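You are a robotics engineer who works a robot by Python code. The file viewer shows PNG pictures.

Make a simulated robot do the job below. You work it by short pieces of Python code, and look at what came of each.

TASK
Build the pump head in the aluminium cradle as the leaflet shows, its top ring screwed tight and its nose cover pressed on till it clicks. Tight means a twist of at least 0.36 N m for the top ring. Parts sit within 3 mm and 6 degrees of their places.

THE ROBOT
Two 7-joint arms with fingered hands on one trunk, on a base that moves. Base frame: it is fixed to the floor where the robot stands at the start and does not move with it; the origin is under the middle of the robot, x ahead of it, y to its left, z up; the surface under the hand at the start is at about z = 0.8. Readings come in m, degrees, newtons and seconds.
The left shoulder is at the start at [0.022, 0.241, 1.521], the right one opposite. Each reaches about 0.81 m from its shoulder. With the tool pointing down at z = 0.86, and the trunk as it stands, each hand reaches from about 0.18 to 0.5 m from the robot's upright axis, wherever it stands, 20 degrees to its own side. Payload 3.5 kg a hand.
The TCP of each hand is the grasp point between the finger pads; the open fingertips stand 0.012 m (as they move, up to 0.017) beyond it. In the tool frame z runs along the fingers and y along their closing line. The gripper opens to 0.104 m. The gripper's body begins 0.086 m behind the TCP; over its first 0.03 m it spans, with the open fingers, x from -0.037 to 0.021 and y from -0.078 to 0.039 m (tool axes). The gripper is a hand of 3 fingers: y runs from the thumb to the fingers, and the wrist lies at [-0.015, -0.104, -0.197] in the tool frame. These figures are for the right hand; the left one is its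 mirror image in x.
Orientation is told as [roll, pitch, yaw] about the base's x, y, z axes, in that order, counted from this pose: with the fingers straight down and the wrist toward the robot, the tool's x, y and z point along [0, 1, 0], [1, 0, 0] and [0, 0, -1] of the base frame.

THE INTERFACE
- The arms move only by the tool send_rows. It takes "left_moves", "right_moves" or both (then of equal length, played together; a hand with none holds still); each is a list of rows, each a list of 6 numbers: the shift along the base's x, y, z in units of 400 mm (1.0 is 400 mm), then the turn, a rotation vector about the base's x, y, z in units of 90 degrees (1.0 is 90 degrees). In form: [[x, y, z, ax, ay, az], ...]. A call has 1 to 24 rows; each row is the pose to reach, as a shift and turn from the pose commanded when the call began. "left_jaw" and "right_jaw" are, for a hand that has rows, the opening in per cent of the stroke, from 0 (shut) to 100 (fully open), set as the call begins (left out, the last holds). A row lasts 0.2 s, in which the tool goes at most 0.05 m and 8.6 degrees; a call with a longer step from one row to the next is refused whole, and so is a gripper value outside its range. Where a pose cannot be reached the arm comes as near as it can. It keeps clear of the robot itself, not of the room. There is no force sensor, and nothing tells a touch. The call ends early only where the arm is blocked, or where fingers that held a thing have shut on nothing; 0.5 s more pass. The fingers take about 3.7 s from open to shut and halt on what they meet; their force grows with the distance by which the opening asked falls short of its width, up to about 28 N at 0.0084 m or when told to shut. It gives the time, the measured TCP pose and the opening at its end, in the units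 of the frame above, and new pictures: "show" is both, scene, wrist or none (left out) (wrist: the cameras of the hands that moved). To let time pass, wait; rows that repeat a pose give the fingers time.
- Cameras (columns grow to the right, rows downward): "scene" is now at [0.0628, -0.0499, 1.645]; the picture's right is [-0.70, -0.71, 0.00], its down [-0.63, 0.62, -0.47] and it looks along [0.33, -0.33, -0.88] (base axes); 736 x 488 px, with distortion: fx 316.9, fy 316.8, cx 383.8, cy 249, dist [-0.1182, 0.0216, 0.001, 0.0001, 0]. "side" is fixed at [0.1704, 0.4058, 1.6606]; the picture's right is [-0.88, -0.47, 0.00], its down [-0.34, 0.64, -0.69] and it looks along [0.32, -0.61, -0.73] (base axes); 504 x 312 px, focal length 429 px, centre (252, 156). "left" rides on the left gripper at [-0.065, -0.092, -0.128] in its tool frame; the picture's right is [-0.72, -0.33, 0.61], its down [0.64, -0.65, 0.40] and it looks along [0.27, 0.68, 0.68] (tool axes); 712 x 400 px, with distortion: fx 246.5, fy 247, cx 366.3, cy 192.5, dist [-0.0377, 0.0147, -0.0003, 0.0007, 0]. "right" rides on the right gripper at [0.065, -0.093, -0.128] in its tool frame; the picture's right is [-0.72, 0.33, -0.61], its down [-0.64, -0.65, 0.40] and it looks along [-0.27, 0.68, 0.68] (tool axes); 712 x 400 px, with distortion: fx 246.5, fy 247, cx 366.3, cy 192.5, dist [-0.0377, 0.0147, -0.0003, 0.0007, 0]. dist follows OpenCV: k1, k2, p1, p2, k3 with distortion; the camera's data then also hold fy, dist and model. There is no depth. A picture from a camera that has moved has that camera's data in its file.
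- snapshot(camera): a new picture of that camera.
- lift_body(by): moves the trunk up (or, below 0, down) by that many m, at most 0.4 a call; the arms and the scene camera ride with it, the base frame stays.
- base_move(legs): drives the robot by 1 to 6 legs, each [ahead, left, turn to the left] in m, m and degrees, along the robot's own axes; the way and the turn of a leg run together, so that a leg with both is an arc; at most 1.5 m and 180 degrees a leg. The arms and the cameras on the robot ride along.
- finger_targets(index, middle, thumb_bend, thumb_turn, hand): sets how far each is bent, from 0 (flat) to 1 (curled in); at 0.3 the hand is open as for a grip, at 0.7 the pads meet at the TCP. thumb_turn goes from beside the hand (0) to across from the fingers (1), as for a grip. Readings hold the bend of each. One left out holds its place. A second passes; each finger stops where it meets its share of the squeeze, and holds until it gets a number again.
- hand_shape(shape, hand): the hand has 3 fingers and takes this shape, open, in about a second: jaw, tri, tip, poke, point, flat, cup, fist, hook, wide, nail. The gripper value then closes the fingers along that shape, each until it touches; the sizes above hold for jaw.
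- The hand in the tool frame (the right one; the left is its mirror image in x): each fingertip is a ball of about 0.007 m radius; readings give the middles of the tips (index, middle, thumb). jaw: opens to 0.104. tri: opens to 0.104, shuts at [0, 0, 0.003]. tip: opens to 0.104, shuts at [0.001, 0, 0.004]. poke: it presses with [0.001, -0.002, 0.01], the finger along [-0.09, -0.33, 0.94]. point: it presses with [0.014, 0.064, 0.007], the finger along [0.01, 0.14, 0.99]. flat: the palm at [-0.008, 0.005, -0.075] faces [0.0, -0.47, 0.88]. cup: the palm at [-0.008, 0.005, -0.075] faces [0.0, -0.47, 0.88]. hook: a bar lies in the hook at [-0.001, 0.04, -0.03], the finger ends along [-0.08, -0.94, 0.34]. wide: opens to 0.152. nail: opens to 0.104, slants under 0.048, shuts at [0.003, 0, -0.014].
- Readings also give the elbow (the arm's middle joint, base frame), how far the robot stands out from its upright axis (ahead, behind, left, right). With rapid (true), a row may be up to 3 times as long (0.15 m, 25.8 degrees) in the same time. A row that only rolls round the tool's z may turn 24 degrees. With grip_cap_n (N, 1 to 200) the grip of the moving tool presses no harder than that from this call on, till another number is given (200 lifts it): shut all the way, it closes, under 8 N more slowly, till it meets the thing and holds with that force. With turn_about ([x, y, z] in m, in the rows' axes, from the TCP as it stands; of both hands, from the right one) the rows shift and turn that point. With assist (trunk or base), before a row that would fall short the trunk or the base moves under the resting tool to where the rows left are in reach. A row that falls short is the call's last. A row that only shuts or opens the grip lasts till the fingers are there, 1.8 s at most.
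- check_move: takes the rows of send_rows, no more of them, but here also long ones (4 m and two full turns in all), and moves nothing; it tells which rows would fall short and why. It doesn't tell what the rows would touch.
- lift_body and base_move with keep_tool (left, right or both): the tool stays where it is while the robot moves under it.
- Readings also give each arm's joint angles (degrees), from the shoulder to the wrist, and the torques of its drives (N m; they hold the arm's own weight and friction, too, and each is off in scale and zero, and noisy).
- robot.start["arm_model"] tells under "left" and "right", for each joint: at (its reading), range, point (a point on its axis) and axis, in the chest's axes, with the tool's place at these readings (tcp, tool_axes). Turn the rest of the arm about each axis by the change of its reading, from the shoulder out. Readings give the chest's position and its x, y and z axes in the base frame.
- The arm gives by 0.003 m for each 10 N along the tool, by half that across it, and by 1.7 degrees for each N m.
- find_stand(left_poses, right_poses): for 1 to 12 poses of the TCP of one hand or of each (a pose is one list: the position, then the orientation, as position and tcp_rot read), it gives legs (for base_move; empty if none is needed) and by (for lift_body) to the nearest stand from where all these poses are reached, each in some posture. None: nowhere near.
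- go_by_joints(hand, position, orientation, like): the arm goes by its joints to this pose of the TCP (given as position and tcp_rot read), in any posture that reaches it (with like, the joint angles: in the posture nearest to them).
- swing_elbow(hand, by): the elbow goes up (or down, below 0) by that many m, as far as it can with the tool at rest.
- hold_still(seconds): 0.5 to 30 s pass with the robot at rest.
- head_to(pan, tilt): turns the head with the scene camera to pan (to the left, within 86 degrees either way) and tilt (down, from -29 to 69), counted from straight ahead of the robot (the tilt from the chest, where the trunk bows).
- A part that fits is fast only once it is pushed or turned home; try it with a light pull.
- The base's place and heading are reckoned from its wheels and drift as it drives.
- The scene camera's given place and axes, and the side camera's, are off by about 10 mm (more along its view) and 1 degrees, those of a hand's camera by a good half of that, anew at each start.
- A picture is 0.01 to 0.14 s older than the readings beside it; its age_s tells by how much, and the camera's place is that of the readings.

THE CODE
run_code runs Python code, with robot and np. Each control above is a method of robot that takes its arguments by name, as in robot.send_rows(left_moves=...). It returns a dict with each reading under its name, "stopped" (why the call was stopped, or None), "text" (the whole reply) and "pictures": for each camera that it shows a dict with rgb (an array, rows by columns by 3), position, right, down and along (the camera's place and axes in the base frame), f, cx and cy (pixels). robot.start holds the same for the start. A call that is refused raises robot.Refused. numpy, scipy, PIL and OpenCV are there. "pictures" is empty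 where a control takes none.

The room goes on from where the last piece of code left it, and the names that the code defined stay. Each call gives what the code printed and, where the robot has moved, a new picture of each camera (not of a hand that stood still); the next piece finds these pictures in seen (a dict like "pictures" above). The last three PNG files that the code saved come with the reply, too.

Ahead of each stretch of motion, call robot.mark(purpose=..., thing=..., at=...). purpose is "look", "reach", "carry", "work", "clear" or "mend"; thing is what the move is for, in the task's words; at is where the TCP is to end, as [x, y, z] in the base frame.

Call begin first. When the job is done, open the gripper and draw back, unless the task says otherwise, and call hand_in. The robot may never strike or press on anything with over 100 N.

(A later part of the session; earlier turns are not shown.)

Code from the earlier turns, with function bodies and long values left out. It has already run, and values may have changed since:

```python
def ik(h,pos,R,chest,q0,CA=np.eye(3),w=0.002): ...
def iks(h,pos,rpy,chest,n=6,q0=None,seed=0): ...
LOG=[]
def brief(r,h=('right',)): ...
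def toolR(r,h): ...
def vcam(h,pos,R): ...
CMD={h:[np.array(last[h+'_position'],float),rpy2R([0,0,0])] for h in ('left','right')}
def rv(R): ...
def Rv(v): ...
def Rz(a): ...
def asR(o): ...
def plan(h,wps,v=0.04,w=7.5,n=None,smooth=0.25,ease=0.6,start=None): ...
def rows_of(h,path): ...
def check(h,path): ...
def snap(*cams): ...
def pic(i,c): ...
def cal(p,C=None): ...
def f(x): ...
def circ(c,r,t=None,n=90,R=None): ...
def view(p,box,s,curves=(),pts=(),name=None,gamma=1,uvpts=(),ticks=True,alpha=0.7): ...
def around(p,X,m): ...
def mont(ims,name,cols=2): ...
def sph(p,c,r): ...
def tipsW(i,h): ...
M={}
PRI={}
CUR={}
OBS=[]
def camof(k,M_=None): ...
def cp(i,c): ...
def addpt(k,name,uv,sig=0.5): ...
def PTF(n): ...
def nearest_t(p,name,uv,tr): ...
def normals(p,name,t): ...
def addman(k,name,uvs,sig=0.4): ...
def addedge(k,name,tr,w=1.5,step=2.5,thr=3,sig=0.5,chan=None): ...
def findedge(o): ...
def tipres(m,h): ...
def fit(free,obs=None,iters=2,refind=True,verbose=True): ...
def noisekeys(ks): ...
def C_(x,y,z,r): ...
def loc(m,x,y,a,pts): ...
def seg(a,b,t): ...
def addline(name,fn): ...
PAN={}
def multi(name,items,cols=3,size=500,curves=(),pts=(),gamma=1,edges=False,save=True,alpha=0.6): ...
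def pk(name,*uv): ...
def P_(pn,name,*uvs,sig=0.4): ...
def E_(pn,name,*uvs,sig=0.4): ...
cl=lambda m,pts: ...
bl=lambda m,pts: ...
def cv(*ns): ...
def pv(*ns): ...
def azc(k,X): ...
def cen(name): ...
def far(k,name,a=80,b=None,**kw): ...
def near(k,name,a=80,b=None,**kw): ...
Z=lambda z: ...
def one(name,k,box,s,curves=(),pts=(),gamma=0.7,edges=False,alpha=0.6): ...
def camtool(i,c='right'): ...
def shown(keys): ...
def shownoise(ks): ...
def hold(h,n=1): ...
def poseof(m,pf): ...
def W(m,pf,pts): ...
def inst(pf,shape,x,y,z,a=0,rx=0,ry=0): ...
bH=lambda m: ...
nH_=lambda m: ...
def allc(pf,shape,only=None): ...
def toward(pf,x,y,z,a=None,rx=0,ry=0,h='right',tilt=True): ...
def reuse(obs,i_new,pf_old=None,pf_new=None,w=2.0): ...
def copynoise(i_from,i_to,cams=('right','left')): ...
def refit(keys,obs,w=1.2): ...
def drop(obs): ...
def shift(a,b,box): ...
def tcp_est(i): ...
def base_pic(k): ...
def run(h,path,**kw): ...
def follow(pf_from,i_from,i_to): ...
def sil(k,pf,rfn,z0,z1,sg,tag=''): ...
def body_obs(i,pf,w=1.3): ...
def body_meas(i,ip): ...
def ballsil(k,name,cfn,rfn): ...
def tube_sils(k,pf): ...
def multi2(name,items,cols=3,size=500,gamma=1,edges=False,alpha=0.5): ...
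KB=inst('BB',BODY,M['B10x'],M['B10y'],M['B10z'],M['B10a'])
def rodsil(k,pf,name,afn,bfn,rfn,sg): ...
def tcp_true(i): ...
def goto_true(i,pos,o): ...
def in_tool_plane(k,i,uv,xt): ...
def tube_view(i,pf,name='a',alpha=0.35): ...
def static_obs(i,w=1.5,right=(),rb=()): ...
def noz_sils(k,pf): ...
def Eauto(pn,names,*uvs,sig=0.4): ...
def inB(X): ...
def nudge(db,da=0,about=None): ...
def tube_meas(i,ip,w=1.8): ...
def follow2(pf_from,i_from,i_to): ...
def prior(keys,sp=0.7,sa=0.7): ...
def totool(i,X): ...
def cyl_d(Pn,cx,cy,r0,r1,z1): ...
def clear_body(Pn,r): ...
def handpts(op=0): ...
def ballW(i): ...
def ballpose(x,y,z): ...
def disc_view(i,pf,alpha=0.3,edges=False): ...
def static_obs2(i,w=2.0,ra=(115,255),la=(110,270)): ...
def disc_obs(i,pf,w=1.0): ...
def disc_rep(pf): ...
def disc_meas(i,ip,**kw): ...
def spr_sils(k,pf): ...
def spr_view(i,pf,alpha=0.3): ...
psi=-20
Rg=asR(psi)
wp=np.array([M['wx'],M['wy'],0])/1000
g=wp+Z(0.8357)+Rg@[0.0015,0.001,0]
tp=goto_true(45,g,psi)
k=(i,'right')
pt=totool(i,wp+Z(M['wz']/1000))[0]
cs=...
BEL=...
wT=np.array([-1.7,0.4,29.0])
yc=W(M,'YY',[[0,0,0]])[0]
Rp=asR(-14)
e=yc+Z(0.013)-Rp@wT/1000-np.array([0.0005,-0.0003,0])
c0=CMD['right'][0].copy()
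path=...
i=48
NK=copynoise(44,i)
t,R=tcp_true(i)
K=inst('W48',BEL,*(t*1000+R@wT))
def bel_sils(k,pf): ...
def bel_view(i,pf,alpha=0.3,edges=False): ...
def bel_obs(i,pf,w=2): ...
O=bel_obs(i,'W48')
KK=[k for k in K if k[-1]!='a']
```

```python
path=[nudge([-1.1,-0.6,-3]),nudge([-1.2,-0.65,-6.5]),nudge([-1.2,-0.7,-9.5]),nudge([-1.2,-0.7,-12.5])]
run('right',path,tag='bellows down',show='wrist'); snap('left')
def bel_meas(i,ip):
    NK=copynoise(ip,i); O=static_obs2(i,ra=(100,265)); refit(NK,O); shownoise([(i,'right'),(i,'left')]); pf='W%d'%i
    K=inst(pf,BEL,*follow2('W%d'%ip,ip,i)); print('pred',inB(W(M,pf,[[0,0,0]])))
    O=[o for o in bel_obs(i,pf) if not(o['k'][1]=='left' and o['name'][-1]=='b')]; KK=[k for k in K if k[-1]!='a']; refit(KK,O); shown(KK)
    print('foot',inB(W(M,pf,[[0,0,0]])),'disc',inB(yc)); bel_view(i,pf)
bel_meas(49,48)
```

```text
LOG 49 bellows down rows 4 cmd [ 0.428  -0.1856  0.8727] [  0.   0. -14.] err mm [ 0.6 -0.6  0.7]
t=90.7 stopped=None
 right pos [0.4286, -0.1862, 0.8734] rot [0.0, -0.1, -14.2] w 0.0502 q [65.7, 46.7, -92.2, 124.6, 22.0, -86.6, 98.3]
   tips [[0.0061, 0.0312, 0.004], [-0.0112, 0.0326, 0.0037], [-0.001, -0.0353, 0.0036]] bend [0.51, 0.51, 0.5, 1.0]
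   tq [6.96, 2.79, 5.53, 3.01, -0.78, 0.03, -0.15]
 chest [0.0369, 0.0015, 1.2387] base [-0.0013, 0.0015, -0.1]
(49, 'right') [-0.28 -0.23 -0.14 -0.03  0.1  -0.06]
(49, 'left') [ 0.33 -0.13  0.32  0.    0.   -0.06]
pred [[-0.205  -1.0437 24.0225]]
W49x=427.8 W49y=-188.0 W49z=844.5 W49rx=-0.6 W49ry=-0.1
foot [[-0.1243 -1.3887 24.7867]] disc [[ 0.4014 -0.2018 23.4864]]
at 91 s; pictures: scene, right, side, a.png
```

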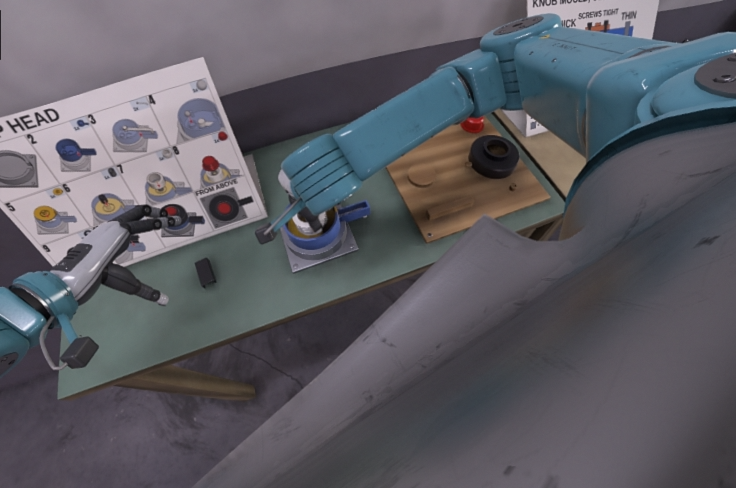

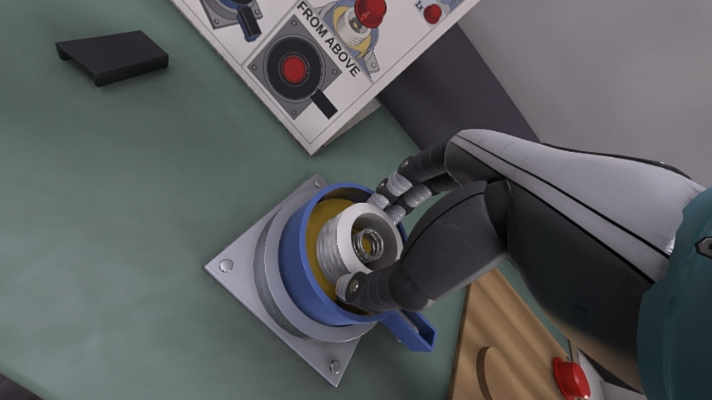

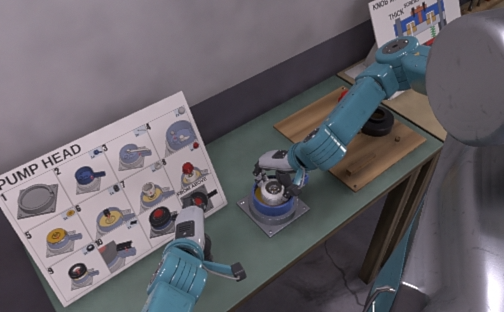

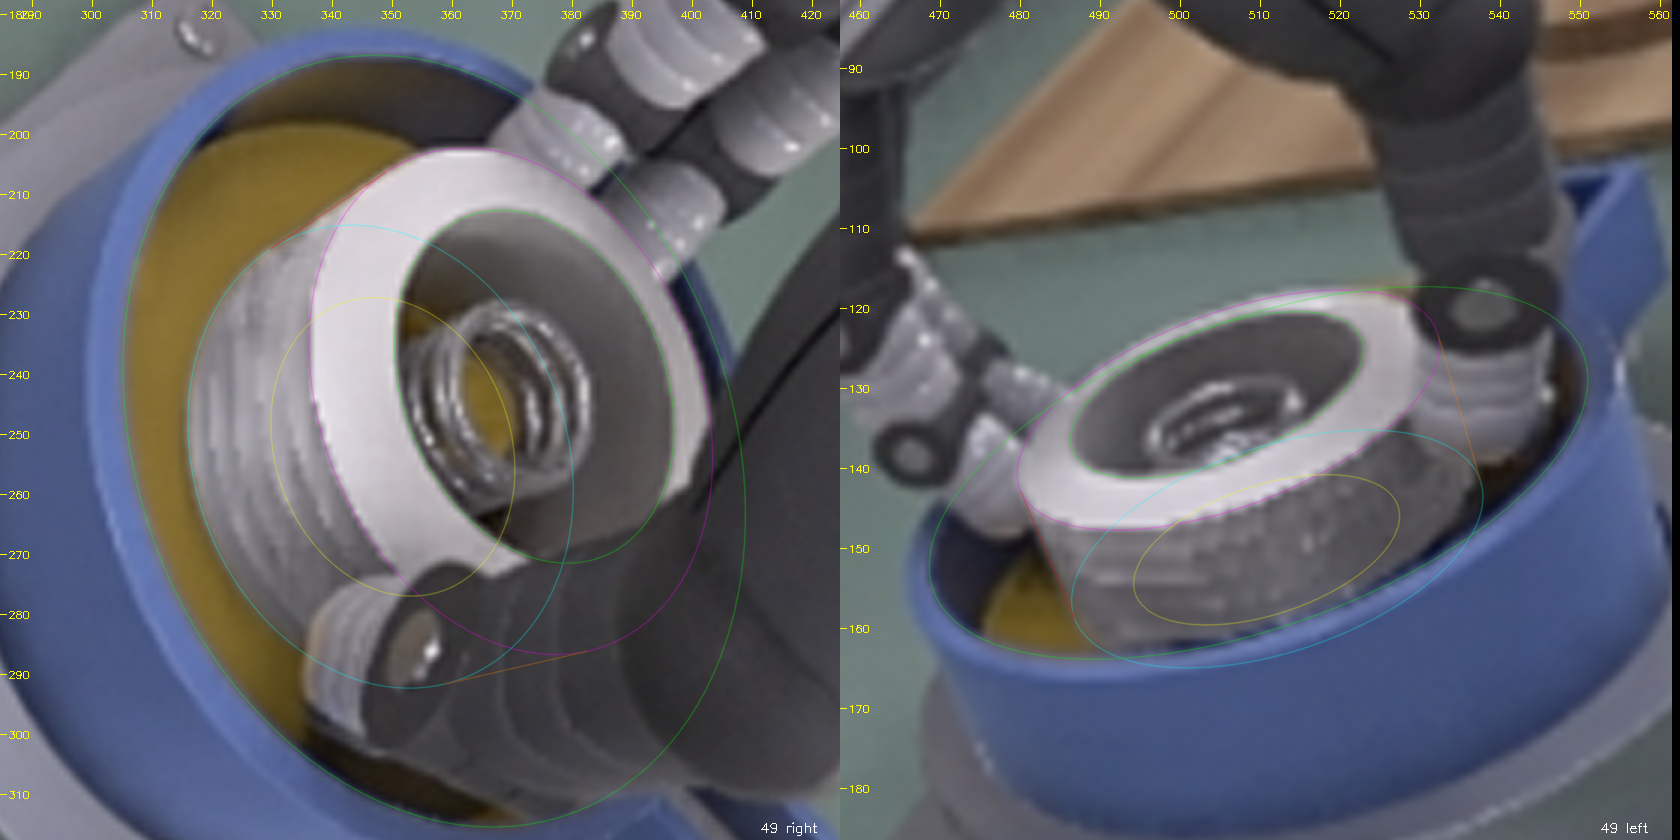

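```python
run('right',[nudge([0.4,0.8,-1.3])],tag='bellows seated',show='wrist')
c0=CMD['right'][0].copy(); R_=CMD['right'][1]
robot.mark(purpose='clear',thing='white bellows',at=list(c0+Z(0.035)))
path=[(c0,R_),(c0+Z(0.005),R_),(c0+Z(0.016),R_),(c0+Z(0.032),R_)]
run('right',path,jaw=41,tag='bellows released'); snap('left')
i=len(LOG)-1; NK=copynoise(48,i); O=static_obs2(i,ra=(100,265)); refit(NK+KB[:2],O); shown(KB); pf='WW'
K=inst(pf,BEL,M['YYx'],M['YYy'],M['YYz'])
O=[o for o in bel_obs(i,pf) if not(o['k'][1]=='left' and o['name'][-1]=='b')]; KK=[k for k in K if k[-1]!='a']; refit(KK,O); shown(KK)
print('foot',inB(W(M,pf,[[0,0,0]])),'top',inB(W(M,pf,[[0,0,31.8]])),'disc',inB(yc)); bel_view(i,pf)
```

```text
LOG 50 bellows seated rows 1 cmd [ 0.4286 -0.1862  0.8714] [  0.   0. -14.] err mm [1.  0.3 1.1]
t=91.3 stopped=None
 right pos [0.4296, -0.1859, 0.8725] rot [0.1, -0.1, -14.2] w 0.0502 q [65.6, 46.8, -92.2, 124.3, 22.0, -86.2, 98.2]
   tips [[0.0061, 0.0312, 0.004], [-0.0105, 0.031, 0.0043], [-0.001, -0.0353, 0.0036]] bend [0.51, 0.51, 0.5, 1.0]
   tq [6.9, 3.57, 5.4, 2.41, -0.49, 0.03, -0.21]
 chest [0.0367, 0.0016, 1.2387] base [-0.0013, 0.0015, -0.1]
LOG 51 bellows released rows 4 cmd [ 0.4286 -0.1862  0.9034] [  0.   0. -14.] err mm [ 1.   0.5 -1.3]
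t=93.3 stopped=None
 right pos [0.4296, -0.1857, 0.9021] rot [0.1, -0.1, -14.2] w 0.062 q [68.2, 47.7, -89.3, 127.6, 26.2, -89.5, 96.5]
   tips [[0.0062, 0.0376, 0.0038], [-0.0115, 0.0378, 0.0039], [-0.0001, -0.0403, 0.0032]] bend [0.46, 0.46, 0.46, 0.99]
   tq [7.52, 2.83, 6.02, 2.47, -0.65, -0.1, -0.22]
 chest [0.0369, 0.0015, 1.2387] base [-0.0013, 0.0015, -0.1]
BBx=429.0 BBy=-188.5 BBz=819.7 BBa=-112.5 BBrx=0.0 BBry=0.0
WWx=428.6 WWy=-187.9 WWz=843.5 WWrx=0.1 WWry=0.1
foot [[-0.4137 -0.6589 23.7901]] top [[-0.3754 -0.6066 55.59  ]] disc [[ 0.5791 -0.1301 23.4864]]
at 93 s; pictures: scene, right, side, a.png
```

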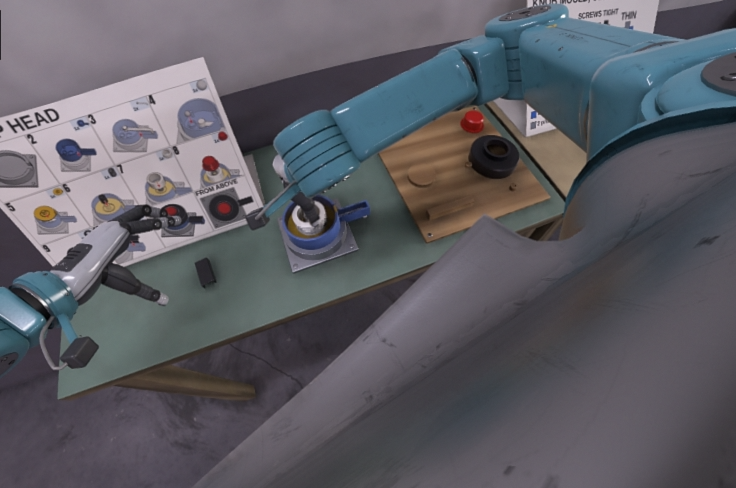

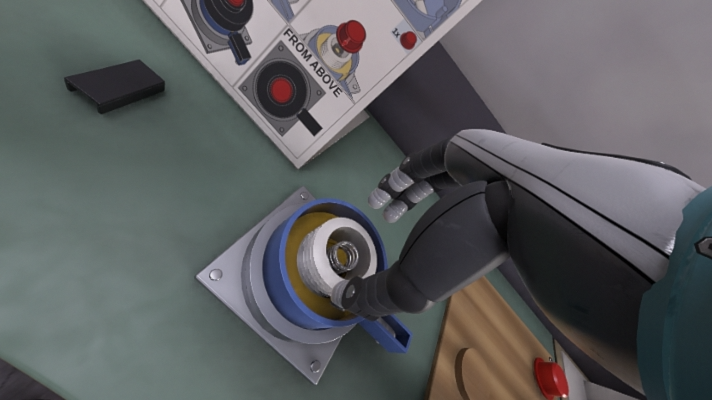

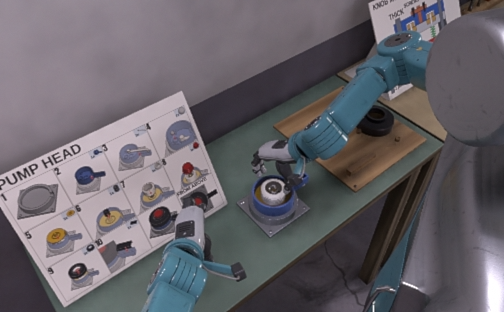

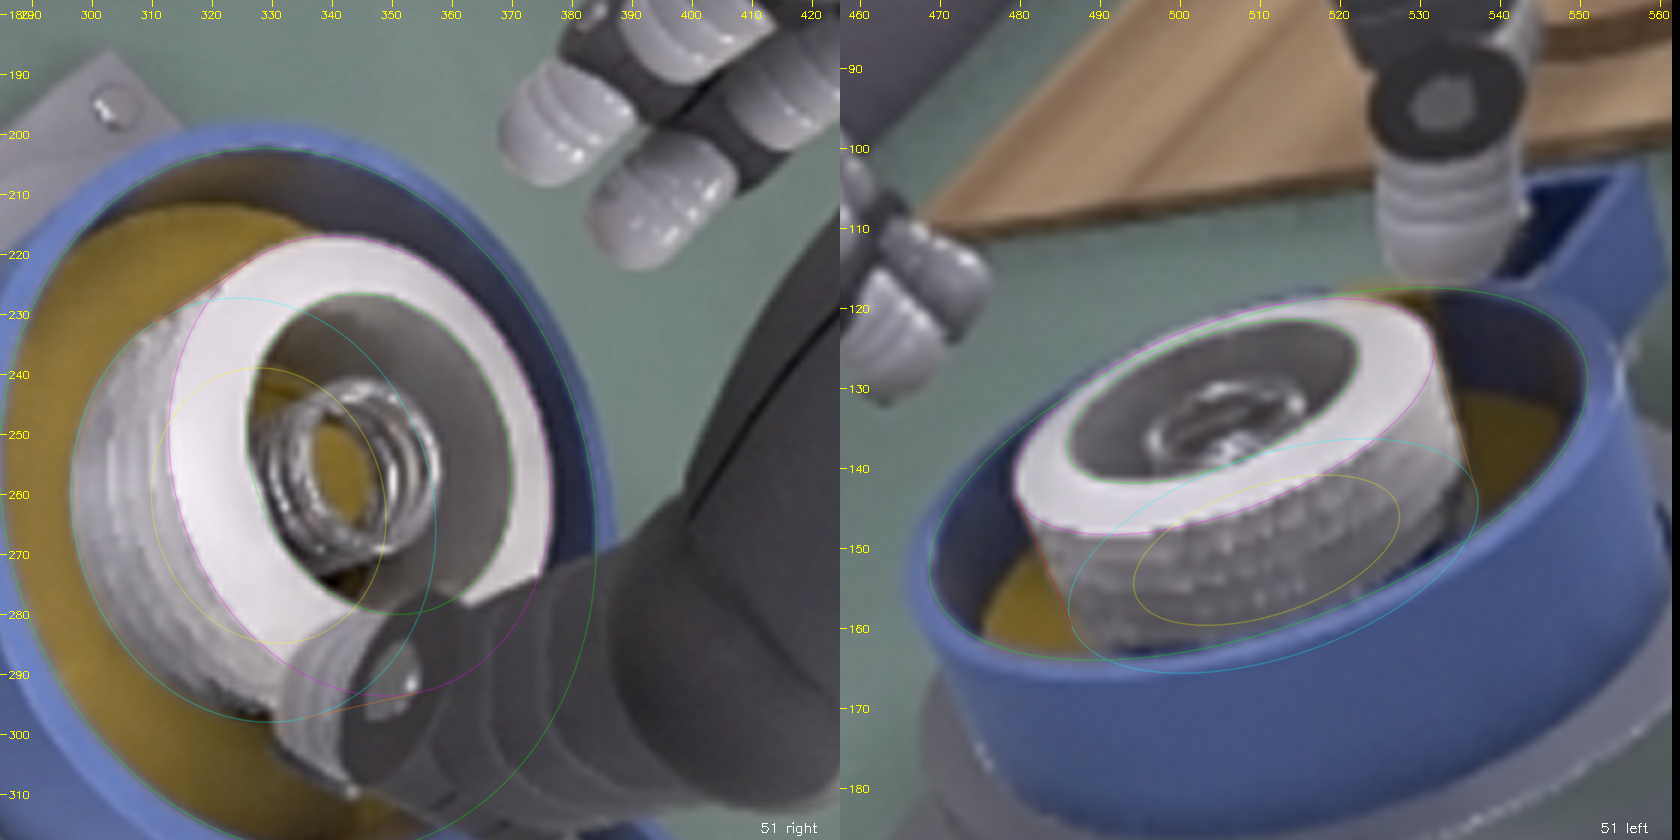

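```python
rp=np.array([M['rx'],M['ry'],0])/1000
psi=-8; Rg=asR(psi); g=rp+Z(0.830)+Rg@[0.0015,0.0,0]
c0=CMD['right'][0].copy()
path=plan('right',[(g*[1,1,0]*0.9+c0*[1,1,0]*0.1+Z(0.893),psi),(g+Z(0.03),psi,0.025)],v=0.047)
txt=robot.check_move(right_moves=rows_of('right',path+[(g,Rg)]))['text']; print(len(path),txt)
if 'every row' in txt:
    robot.mark(purpose='reach',thing='red button',at=list(g))
    run('right',path,jaw=39,tag='above button'); snap('left')
    i=len(LOG)-1; k=(i,'right')
    one('b',k,(60,130,460,400),4,cv('rt0','rt1','rfl','rfb','bAC','gtop','gco','gci'),pv('A','C'),gamma=0.6,alpha=0.35)
```

```text
13 every row is in reach
right fingertips at the last pose, as now bent (base frame): [[0.438, -0.651, 0.826], [0.435, -0.667, 0.826], [0.36, -0.646, 0.827]]
LOG 52 above button rows 13 cmd [ 0.3988 -0.6512  0.86  ] [ 0.  0. -8.] err mm [ 0.5  1.8 -1.9]
t=96.3 stopped=None
 right pos [0.3993, -0.6494, 0.8581] rot [0.2, -0.2, -8.0] w 0.0586 q [55.9, 87.5, -87.5, 70.1, 127.8, -19.9, -34.5]
   tips [[0.006, 0.0363, 0.0038], [-0.0108, 0.037, 0.0039], [-0.0003, -0.0368, 0.0022]] bend [0.47, 0.47, 0.48, 1.0]
   tq [3.37, 12.67, 5.66, -1.19, 0.09, 0.46, -0.16]
 chest [0.0369, 0.0014, 1.2391] base [-0.0013, 0.0015, -0.1]
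at 96 s; pictures: scene, right, side, b.png
```

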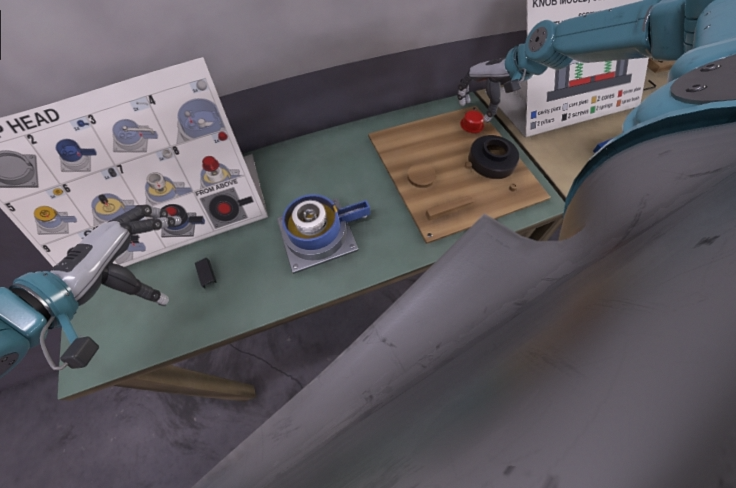

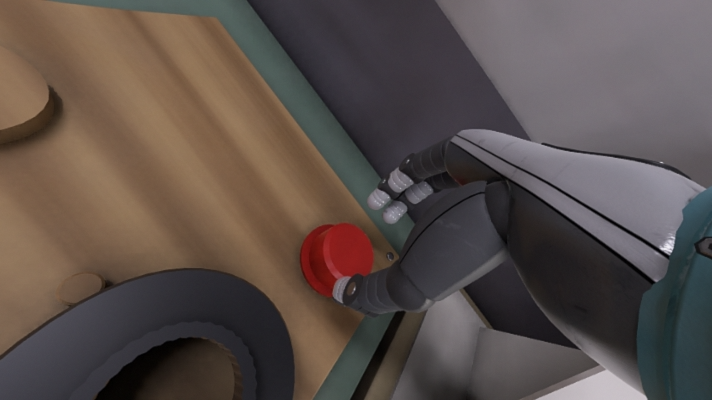

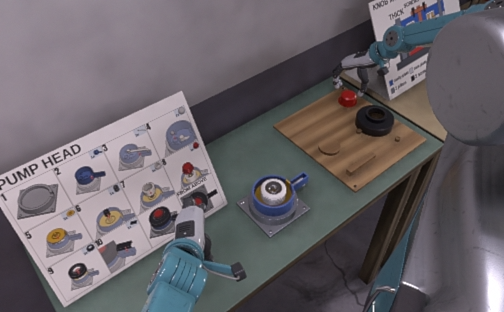

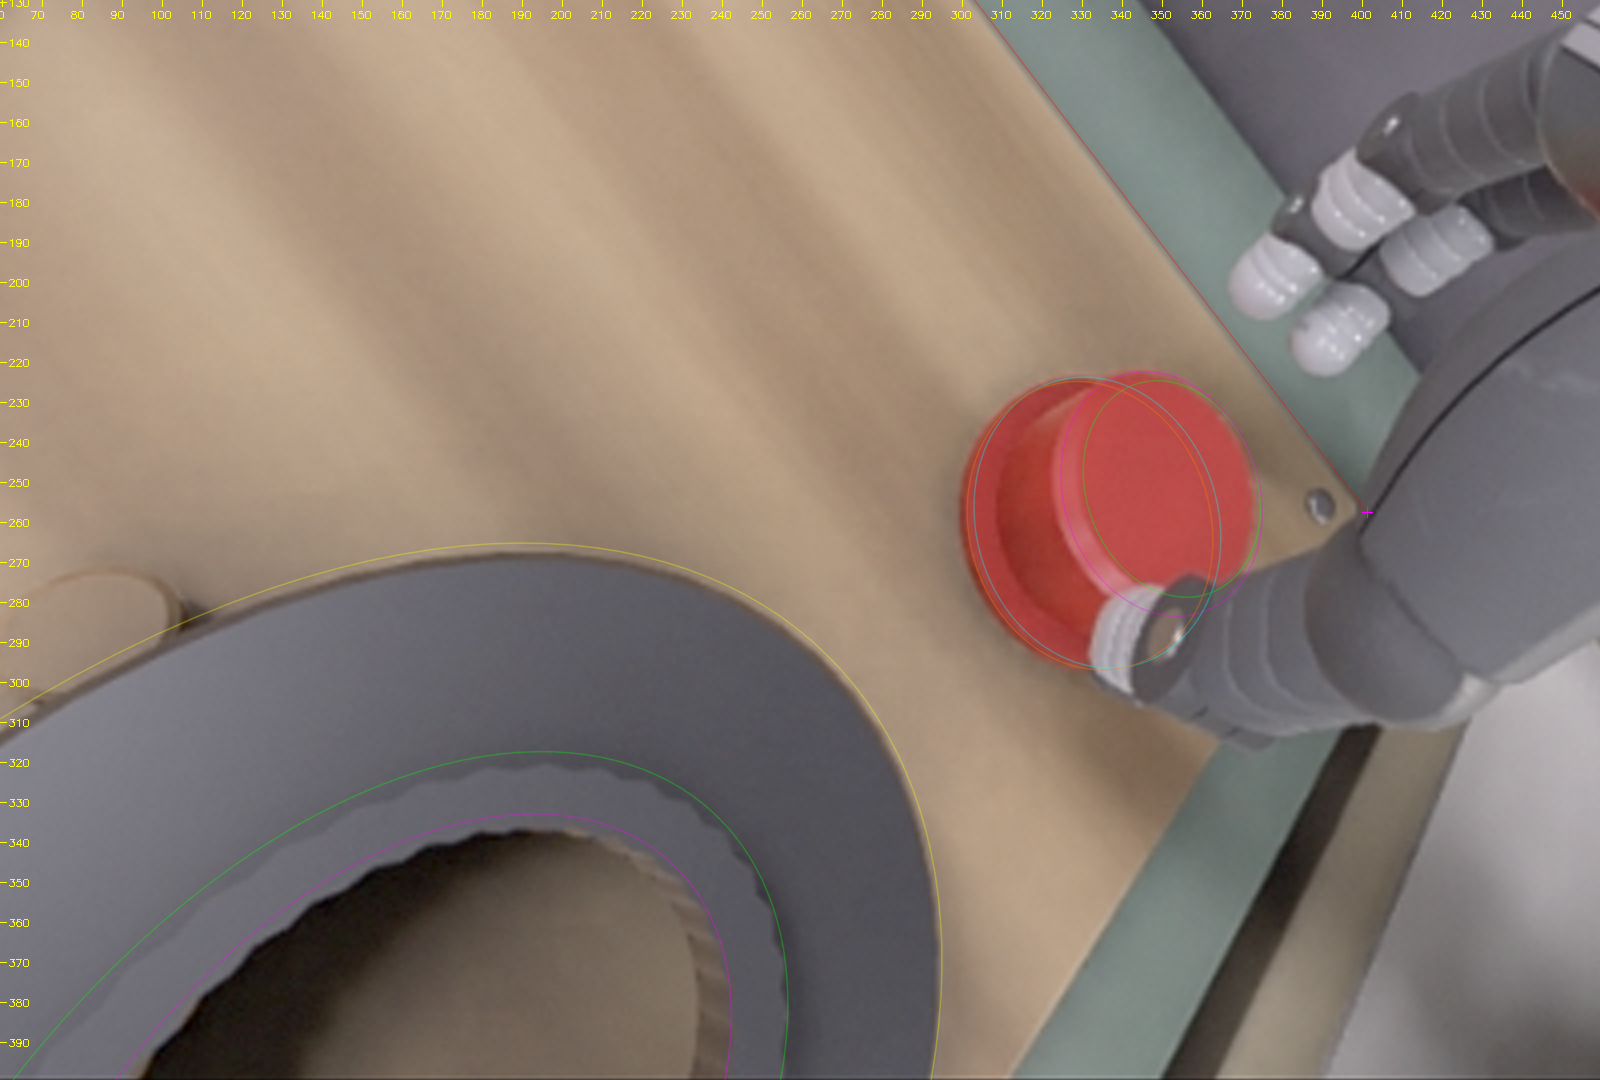

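```python
i=52; k=(i,'right'); n0=len(OBS)
P_('b','C',(1358,510)); addpt(k,'A',(216.5,17.5),0.7)
E_('b','rt0',(1073,480),(1110,555)); E_('b','rt1',(1052,480),(1135,370),(1255,500),(1210,408)); E_('b','rfb',(960,510),(1000,620),(1060,665)); E_('b','rfl',(1080,376)); E_('b','rneck',(996,510),(1040,605))
E_('b','gtop',(20,728),(250,612),(530,551),(760,614),(900,775),(938,980)); E_('b','gco',(540,763),(700,812),(786,1000),(300,832)); E_('b','gci',(520,829),(660,865),(727,1010),(300,905),(150,1060))
NK=noisekeys([k])
for j in range(6): PRI['n52right%d'%j]=(0,0.9 if j<3 else 0.15)
O=[o for o in OBS if o['name'] in('rt0','rt1','rfb','rfl','rneck','gtop','gbot','gco','gci','C') or (o['k']==k)]
RK='rx ry rr0 rz0 rz1 rr rfb rfr rfz gx gy gz gr gcz gcr gci C_x C_y'.split()
fit(RK+NK,O,iters=3,verbose=False); shown(RK); shownoise([k])
rp=np.array([M['rx'],M['ry'],0])/1000; g=rp+Z(0.830)+Rg@[0.0015,0.0,0]
tp=goto_true(i,g,psi); print(g,tp[0])
run('right',plan('right',[tp],v=0.013),tag='at button',show='wrist')
i=53; k=(i,'right'); NK=copynoise(52,i,('right',)); O=[near(k,'rfb',70,30,w=3),far(k,'rt1',0,90,w=3),addedge(k,'gtop',(-80,20),w=4,step=8),addedge(k,'bAC',(0.3,0.7),w=2.5,step=6)]; refit(NK,O); shownoise([k])
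pt=totool(i,rp+Z(M['rz0']/1000))[0]; print('top in tool',pt)
cs=['rt0','rt1','rfb','gtop']
if abs(pt[0]+1.5)<2.5 and abs(pt[1])<2.5:
    run('right',hold('right'),jaw=10,grip_cap_n=8,tag='grip button',show='wrist'); snap('left'); copynoise(53,54,('right',))
    multi2('a',[((53,'right'),(350,250),62,cs,[]),((54,'right'),(350,250),62,cs,[]),((54,'left'),rp+Z(0.83),28,cs,[])],cols=3,size=560,gamma=0.7,alpha=0.3)
```

```text
rx=398.5 ry=-651.2 rr0=20.1 rz0=836.8 rz1=833.9 rr=22.9 rfb=810.0 rfr=29.2 rfz=812.4 gx=296.5 gy=-592.0 gz=832.7 gr=53.7 gcz=847.8 gcr=29.5 gci=23.5 C_x=437.4 C_y=-723.4
(52, 'right') [ 0.82 -0.94 -0.48  0.03 -0.03 -0.04]
[ 0.3987 -0.6497  0.83  ] [ 0.3976 -0.6511  0.8307]
LOG 53 at button rows 4 cmd [ 0.3976 -0.6511  0.8307] [ 0.  0. -8.] err mm [ 0.8 -0.4 -0.6]
t=97.4 stopped=None
 right pos [0.3984, -0.6515, 0.8301] rot [0.1, -0.3, -8.1] w 0.0586 q [51.1, 83.8, -86.6, 65.5, 138.1, -17.7, -44.4]
   tips [[0.006, 0.0363, 0.0038], [-0.0108, 0.037, 0.0039], [-0.0003, -0.0368, 0.0022]] bend [0.47, 0.47, 0.48, 1.0]
   tq [3.76, 13.93, 5.22, -1.33, 0.18, 0.38, -0.18]
 chest [0.0369, 0.0015, 1.2391] base [-0.0013, 0.0015, -0.1]
(53, 'right') [-0.38 -0.09  0.4  -0.12  0.    0.1 ]
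top in tool [ 0.0596 -0.4834 -6.8653]
LOG 54 grip button rows 1 cmd [ 0.3976 -0.6511  0.8307] [ 0.  0. -8.] err mm [ 0.5 -0.5 -0.3]
t=98.7 stopped=None
 right pos [0.3981, -0.6516, 0.8304] rot [0.1, -0.3, -8.1] w 0.0408 q [51.1, 83.9, -86.6, 65.6, 138.0, -17.7, -44.3]
   tips [[0.0059, 0.0266, 0.0041], [-0.0111, 0.0264, 0.0041], [0.0006, -0.0293, 0.0033]] bend [0.55, 0.56, 0.54, 1.0]
   tq [3.52, 13.04, 5.03, -1.66, 0.19, 0.29, -0.22]
 chest [0.0368, 0.0015, 1.2391] base [-0.0013, 0.0015, -0.1]
at 99 s; pictures: scene, right, side, a.png
```

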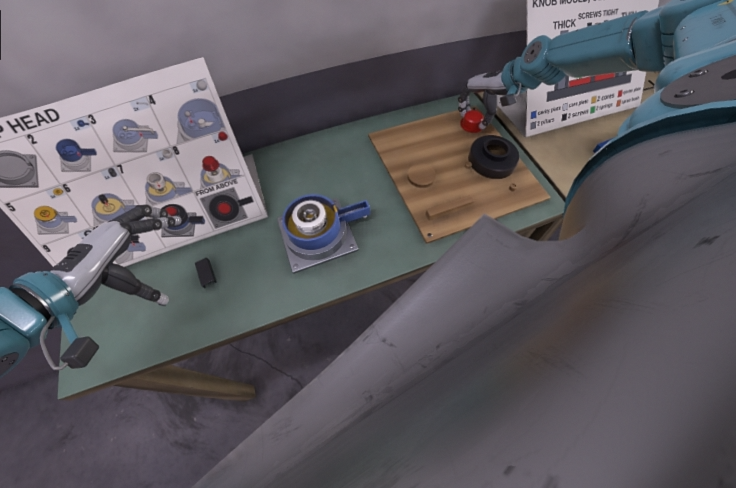

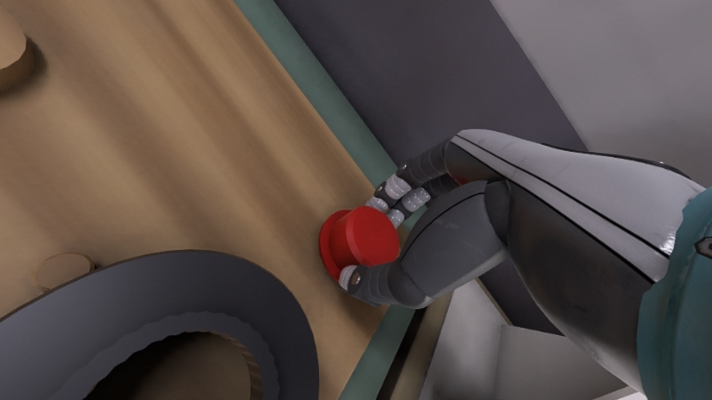

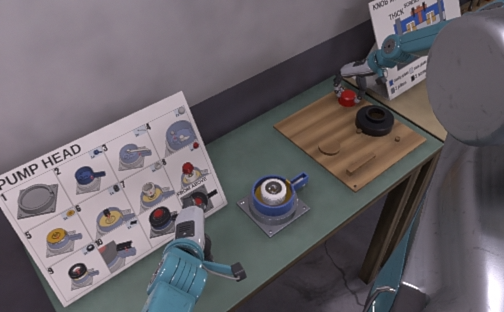

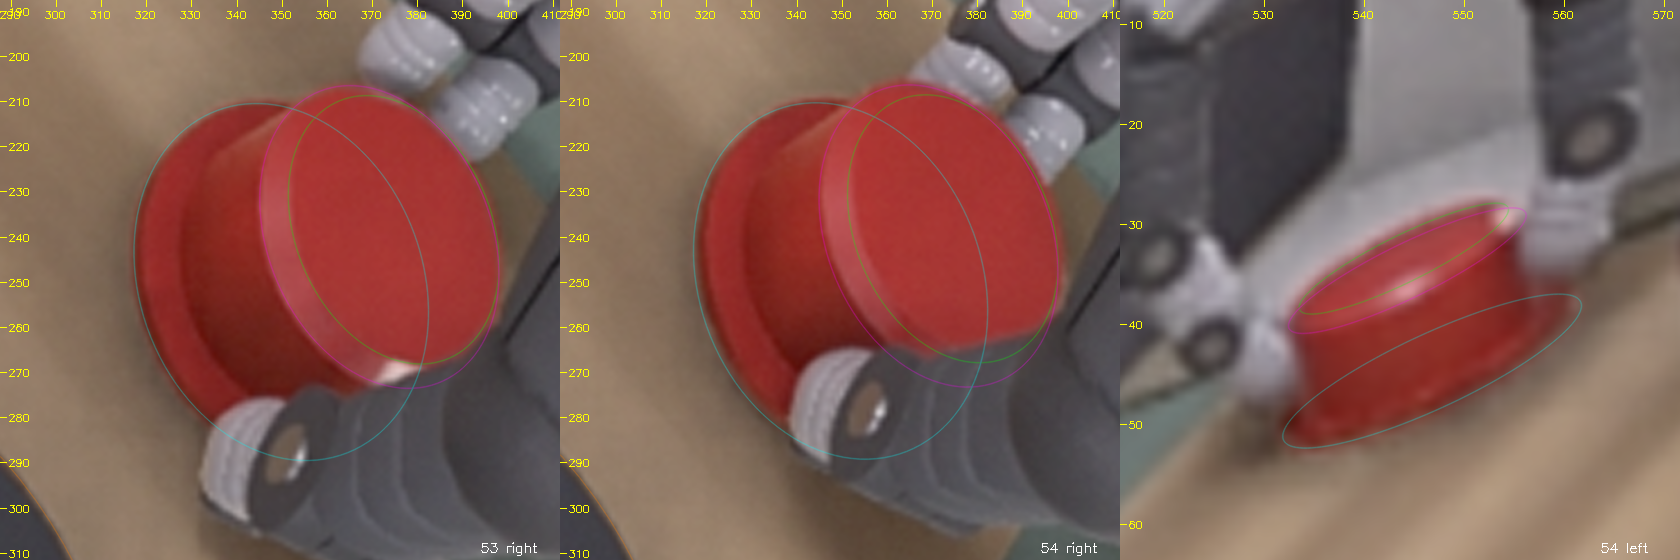

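```python
BUT=dict(t0=('c',lambda m:(0,0,m['rz0']-m['rfb'],m['rr0'])),t1=('c',lambda m:(0,0,m['rz1']-m['rfb'],m['rr'])),ft=('c',lambda m:(0,0,m['rfz']-m['rfb'],m['rfr'])),fb=('c',lambda m:(0,0,0,m['rfr'])),nk=('c',lambda m:(0,0,m['rfz']-m['rfb'],m['rr'])))
rT=np.array([0,0.3,20.0]); wt=W(M,'WW',[[0,0,31.8]])[0]
Rp=asR(-14); e=wt+Z(0.009)-Rp@rT/1000-np.array([0.0003,-0.0005,0])
c0=CMD['right'][0].copy()
robot.mark(purpose='carry',thing='red button',at=list(e-Z(0.009)))
path=plan('right',[(c0+Z(0.02),None,0.012),(c0+[0.004,0.04,0.085],None,0.03),(e+Z(0.018),Rp),(e,Rp,0.012)],v=0.044,smooth=0.15)
run('right',path,tag='button above'); snap('left')
i=55; NK=copynoise(51,i); O=static_obs2(i,ra=(105,262),w=2.5); refit(NK,O); shownoise([(i,'right'),(i,'left')])
t,R=tcp_true(i); K=inst('R55',BUT,*(t*1000+R@rT))
def but_sils(k,pf): return [sil(k,pf,lambda m:m['rr'],4,23,sg) for sg in(1,-1)]
def but_view(i,pf,alpha=0.3,edges=False):
    multi2('a',[(k,X,mg,[pf+'t0',pf+'t1',pf+'fb',pf+'nk']+but_sils(k,pf)+['WWinn','WWc','BBinn'],[]) for k,X,mg in[((i,'right'),(345,248),70),((i,'left'),(505,125),52.5)]],cols=2,size=840,gamma=0.7,alpha=alpha,edges=edges)
def but_obs(i,pf,w=2):
    n0=len(OBS); kr,kl=(i,'right'),(i,'left')
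    far(kr,pf+'t1',-35,95,w=w); far(kr,pf+'t0',15,25,w=w); near(kr,pf+'fb',70,40,w=w); far(kr,pf+'ft',-75,105,w=w); near(kr,pf+'nk',60,30,w=w)
    near(kl,pf+'fb',85,w=w); far(kl,pf+'t0',50,w=w); near(kl,pf+'t1',60,w=w)
    return OBS[n0:]
O=but_obs(i,'R55',2.5); KK=[k for k in K if k[-1]!='a']; refit(KK,O); fit(KK,O)
print('foot',inB(W(M,'R55',[[0,0,0]])),'bellows top',inB(wt)); but_view(i,'R55')
```

```text
LOG 55 button above rows 17 cmd [ 0.428  -0.1873  0.9043] [  0.   0. -14.] err mm [ 1.5 -0.3  1.4]
t=102.6 stopped=None
 right pos [0.4295, -0.1876, 0.9057] rot [0.1, -0.1, -13.7] w 0.0391 q [63.5, 48.1, -84.0, 128.0, 24.9, -90.7, 93.0]
   tips [[0.0066, 0.0264, 0.0042], [-0.0112, 0.0247, 0.0041], [0.0006, -0.0293, 0.0033]] bend [0.55, 0.56, 0.55, 1.0]
   tq [6.94, 4.14, 5.95, 3.37, -0.75, 0.11, -0.17]
 chest [0.0366, 0.0015, 1.2393] base [-0.0013, 0.0015, -0.1]
(55, 'right') [-0.49 -0.19  0.44  0.01  0.04  0.02]
(55, 'left') [ 0.25 -0.13  0.3  -0.01  0.01 -0.03]
R55x=429.27(0.13) R55y=-188.17(0.10) R55z=885.06(0.14) R55rx=-3.04(0.30) R55ry=1.22(0.38)
55ri:R55t1 n12 -0.05/0.10 | 55ri:R55t0 n8 -0.20/0.20 | 55ri:R55fb n32 -0.00/0.10 | 55ri:R55ft n6 -0.09/0.09 | 55ri:R55nk n20 -0.00/0.10 | 55le:R55fb n24 -0.00/0.25 | 55le:R55t0 n13 0.20/0.20 | 55le:R55t1 n17 0.09/0.09
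foot [[-0.3909  0.0886 65.3795]] bellows top [[-0.3754 -0.6066 55.59  ]]
at 103 s; pictures: scene, right, side, a.png
```

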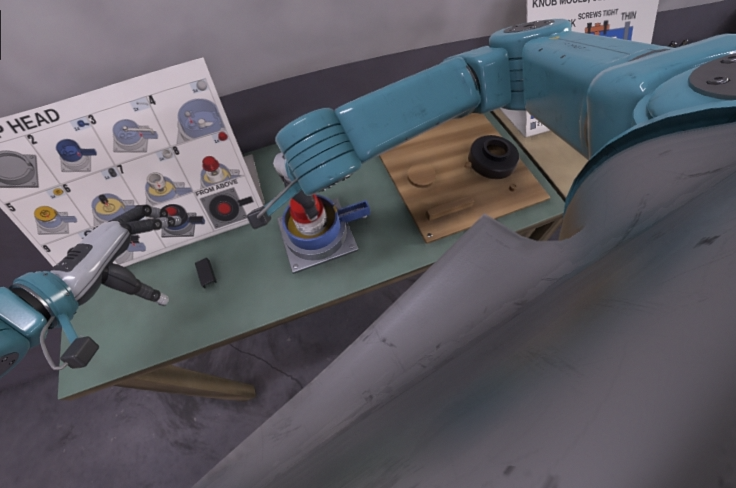

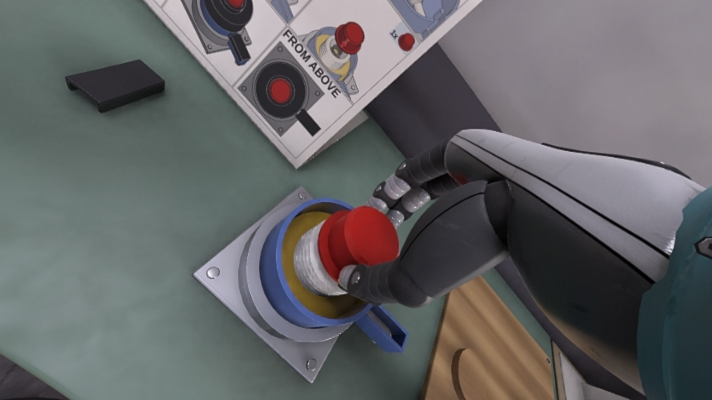

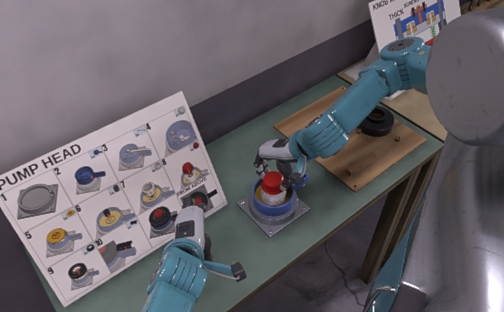

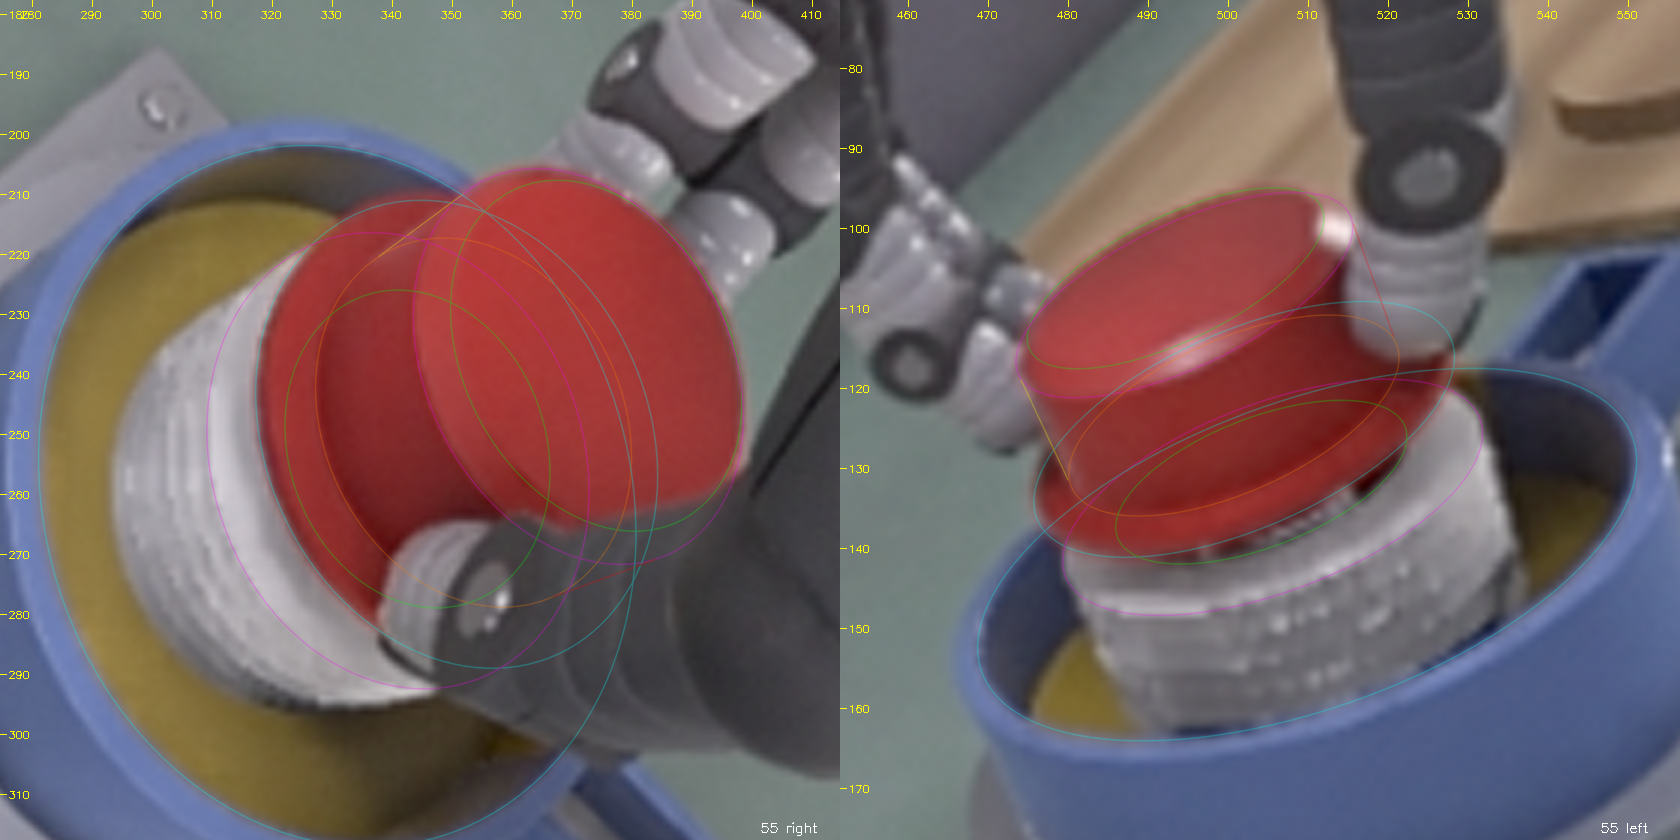

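```python
tg=W(M,'BB',[[-0.2,-0.3,55.5]])[0]*1000
a_=toward('R55',tg[0],tg[1],tg[2]+6.5,rx=-0.3,ry=0.1)
path=[a_,(a_[0]-Z(0.002),a_[1]),(a_[0]-Z(0.0045),a_[1]),(a_[0]-Z(0.0067),a_[1])]
run('right',path,tag='button down',show='wrist'); snap('left')
def but_meas(i,ip):
    NK=copynoise(ip,i); O=static_obs2(i,ra=(105,262),w=2.5); refit(NK,O); shownoise([(i,'right'),(i,'left')]); pf='R%d'%i
    K=inst(pf,BUT,*follow2('R%d'%ip,ip,i)); print('pred',inB(W(M,pf,[[0,0,0]])))
    O=but_obs(i,pf); KK=[k for k in K if k[-1]!='a']; refit(KK,O); shown(KK)
    print('foot',inB(W(M,pf,[[0,0,0]])),'bellows',inB(wt)); but_view(i,pf)
but_meas(56,55)
```

```text
LOG 56 button down rows 4 cmd [ 0.4272 -0.1883  0.8942] [  2.9  -0.4 -14. ] err mm [1.6 0.8 1.2]
t=103.6 stopped=None
 right pos [0.4288, -0.1875, 0.8954] rot [2.7, -0.5, -14.1] w 0.0391 q [61.2, 49.7, -84.0, 128.0, 22.2, -87.1, 94.8]
   tips [[0.0066, 0.0264, 0.0042], [-0.0112, 0.0247, 0.0041], [0.0006, -0.0293, 0.0033]] bend [0.55, 0.56, 0.55, 1.0]
   tq [6.22, 3.94, 4.93, 2.7, -0.58, 0.08, -0.17]
 chest [0.0367, 0.0015, 1.2393] base [-0.0013, 0.0015, -0.1]
(56, 'right') [ 0.48  0.09  0.17  0.05 -0.04  0.04]
(56, 'left') [ 0.42 -0.14  0.35 -0.01 -0.   -0.05]
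pred [[-0.2946 -0.5876 56.0088]]
R56x=428.2 R56y=-187.8 R56z=876.2 R56rx=-0.5 R56ry=0.9
foot [[-0.3313 -1.0395 56.5022]] bellows [[-0.3754 -0.6066 55.59  ]]
at 104 s; pictures: scene, right, side, a.png
```

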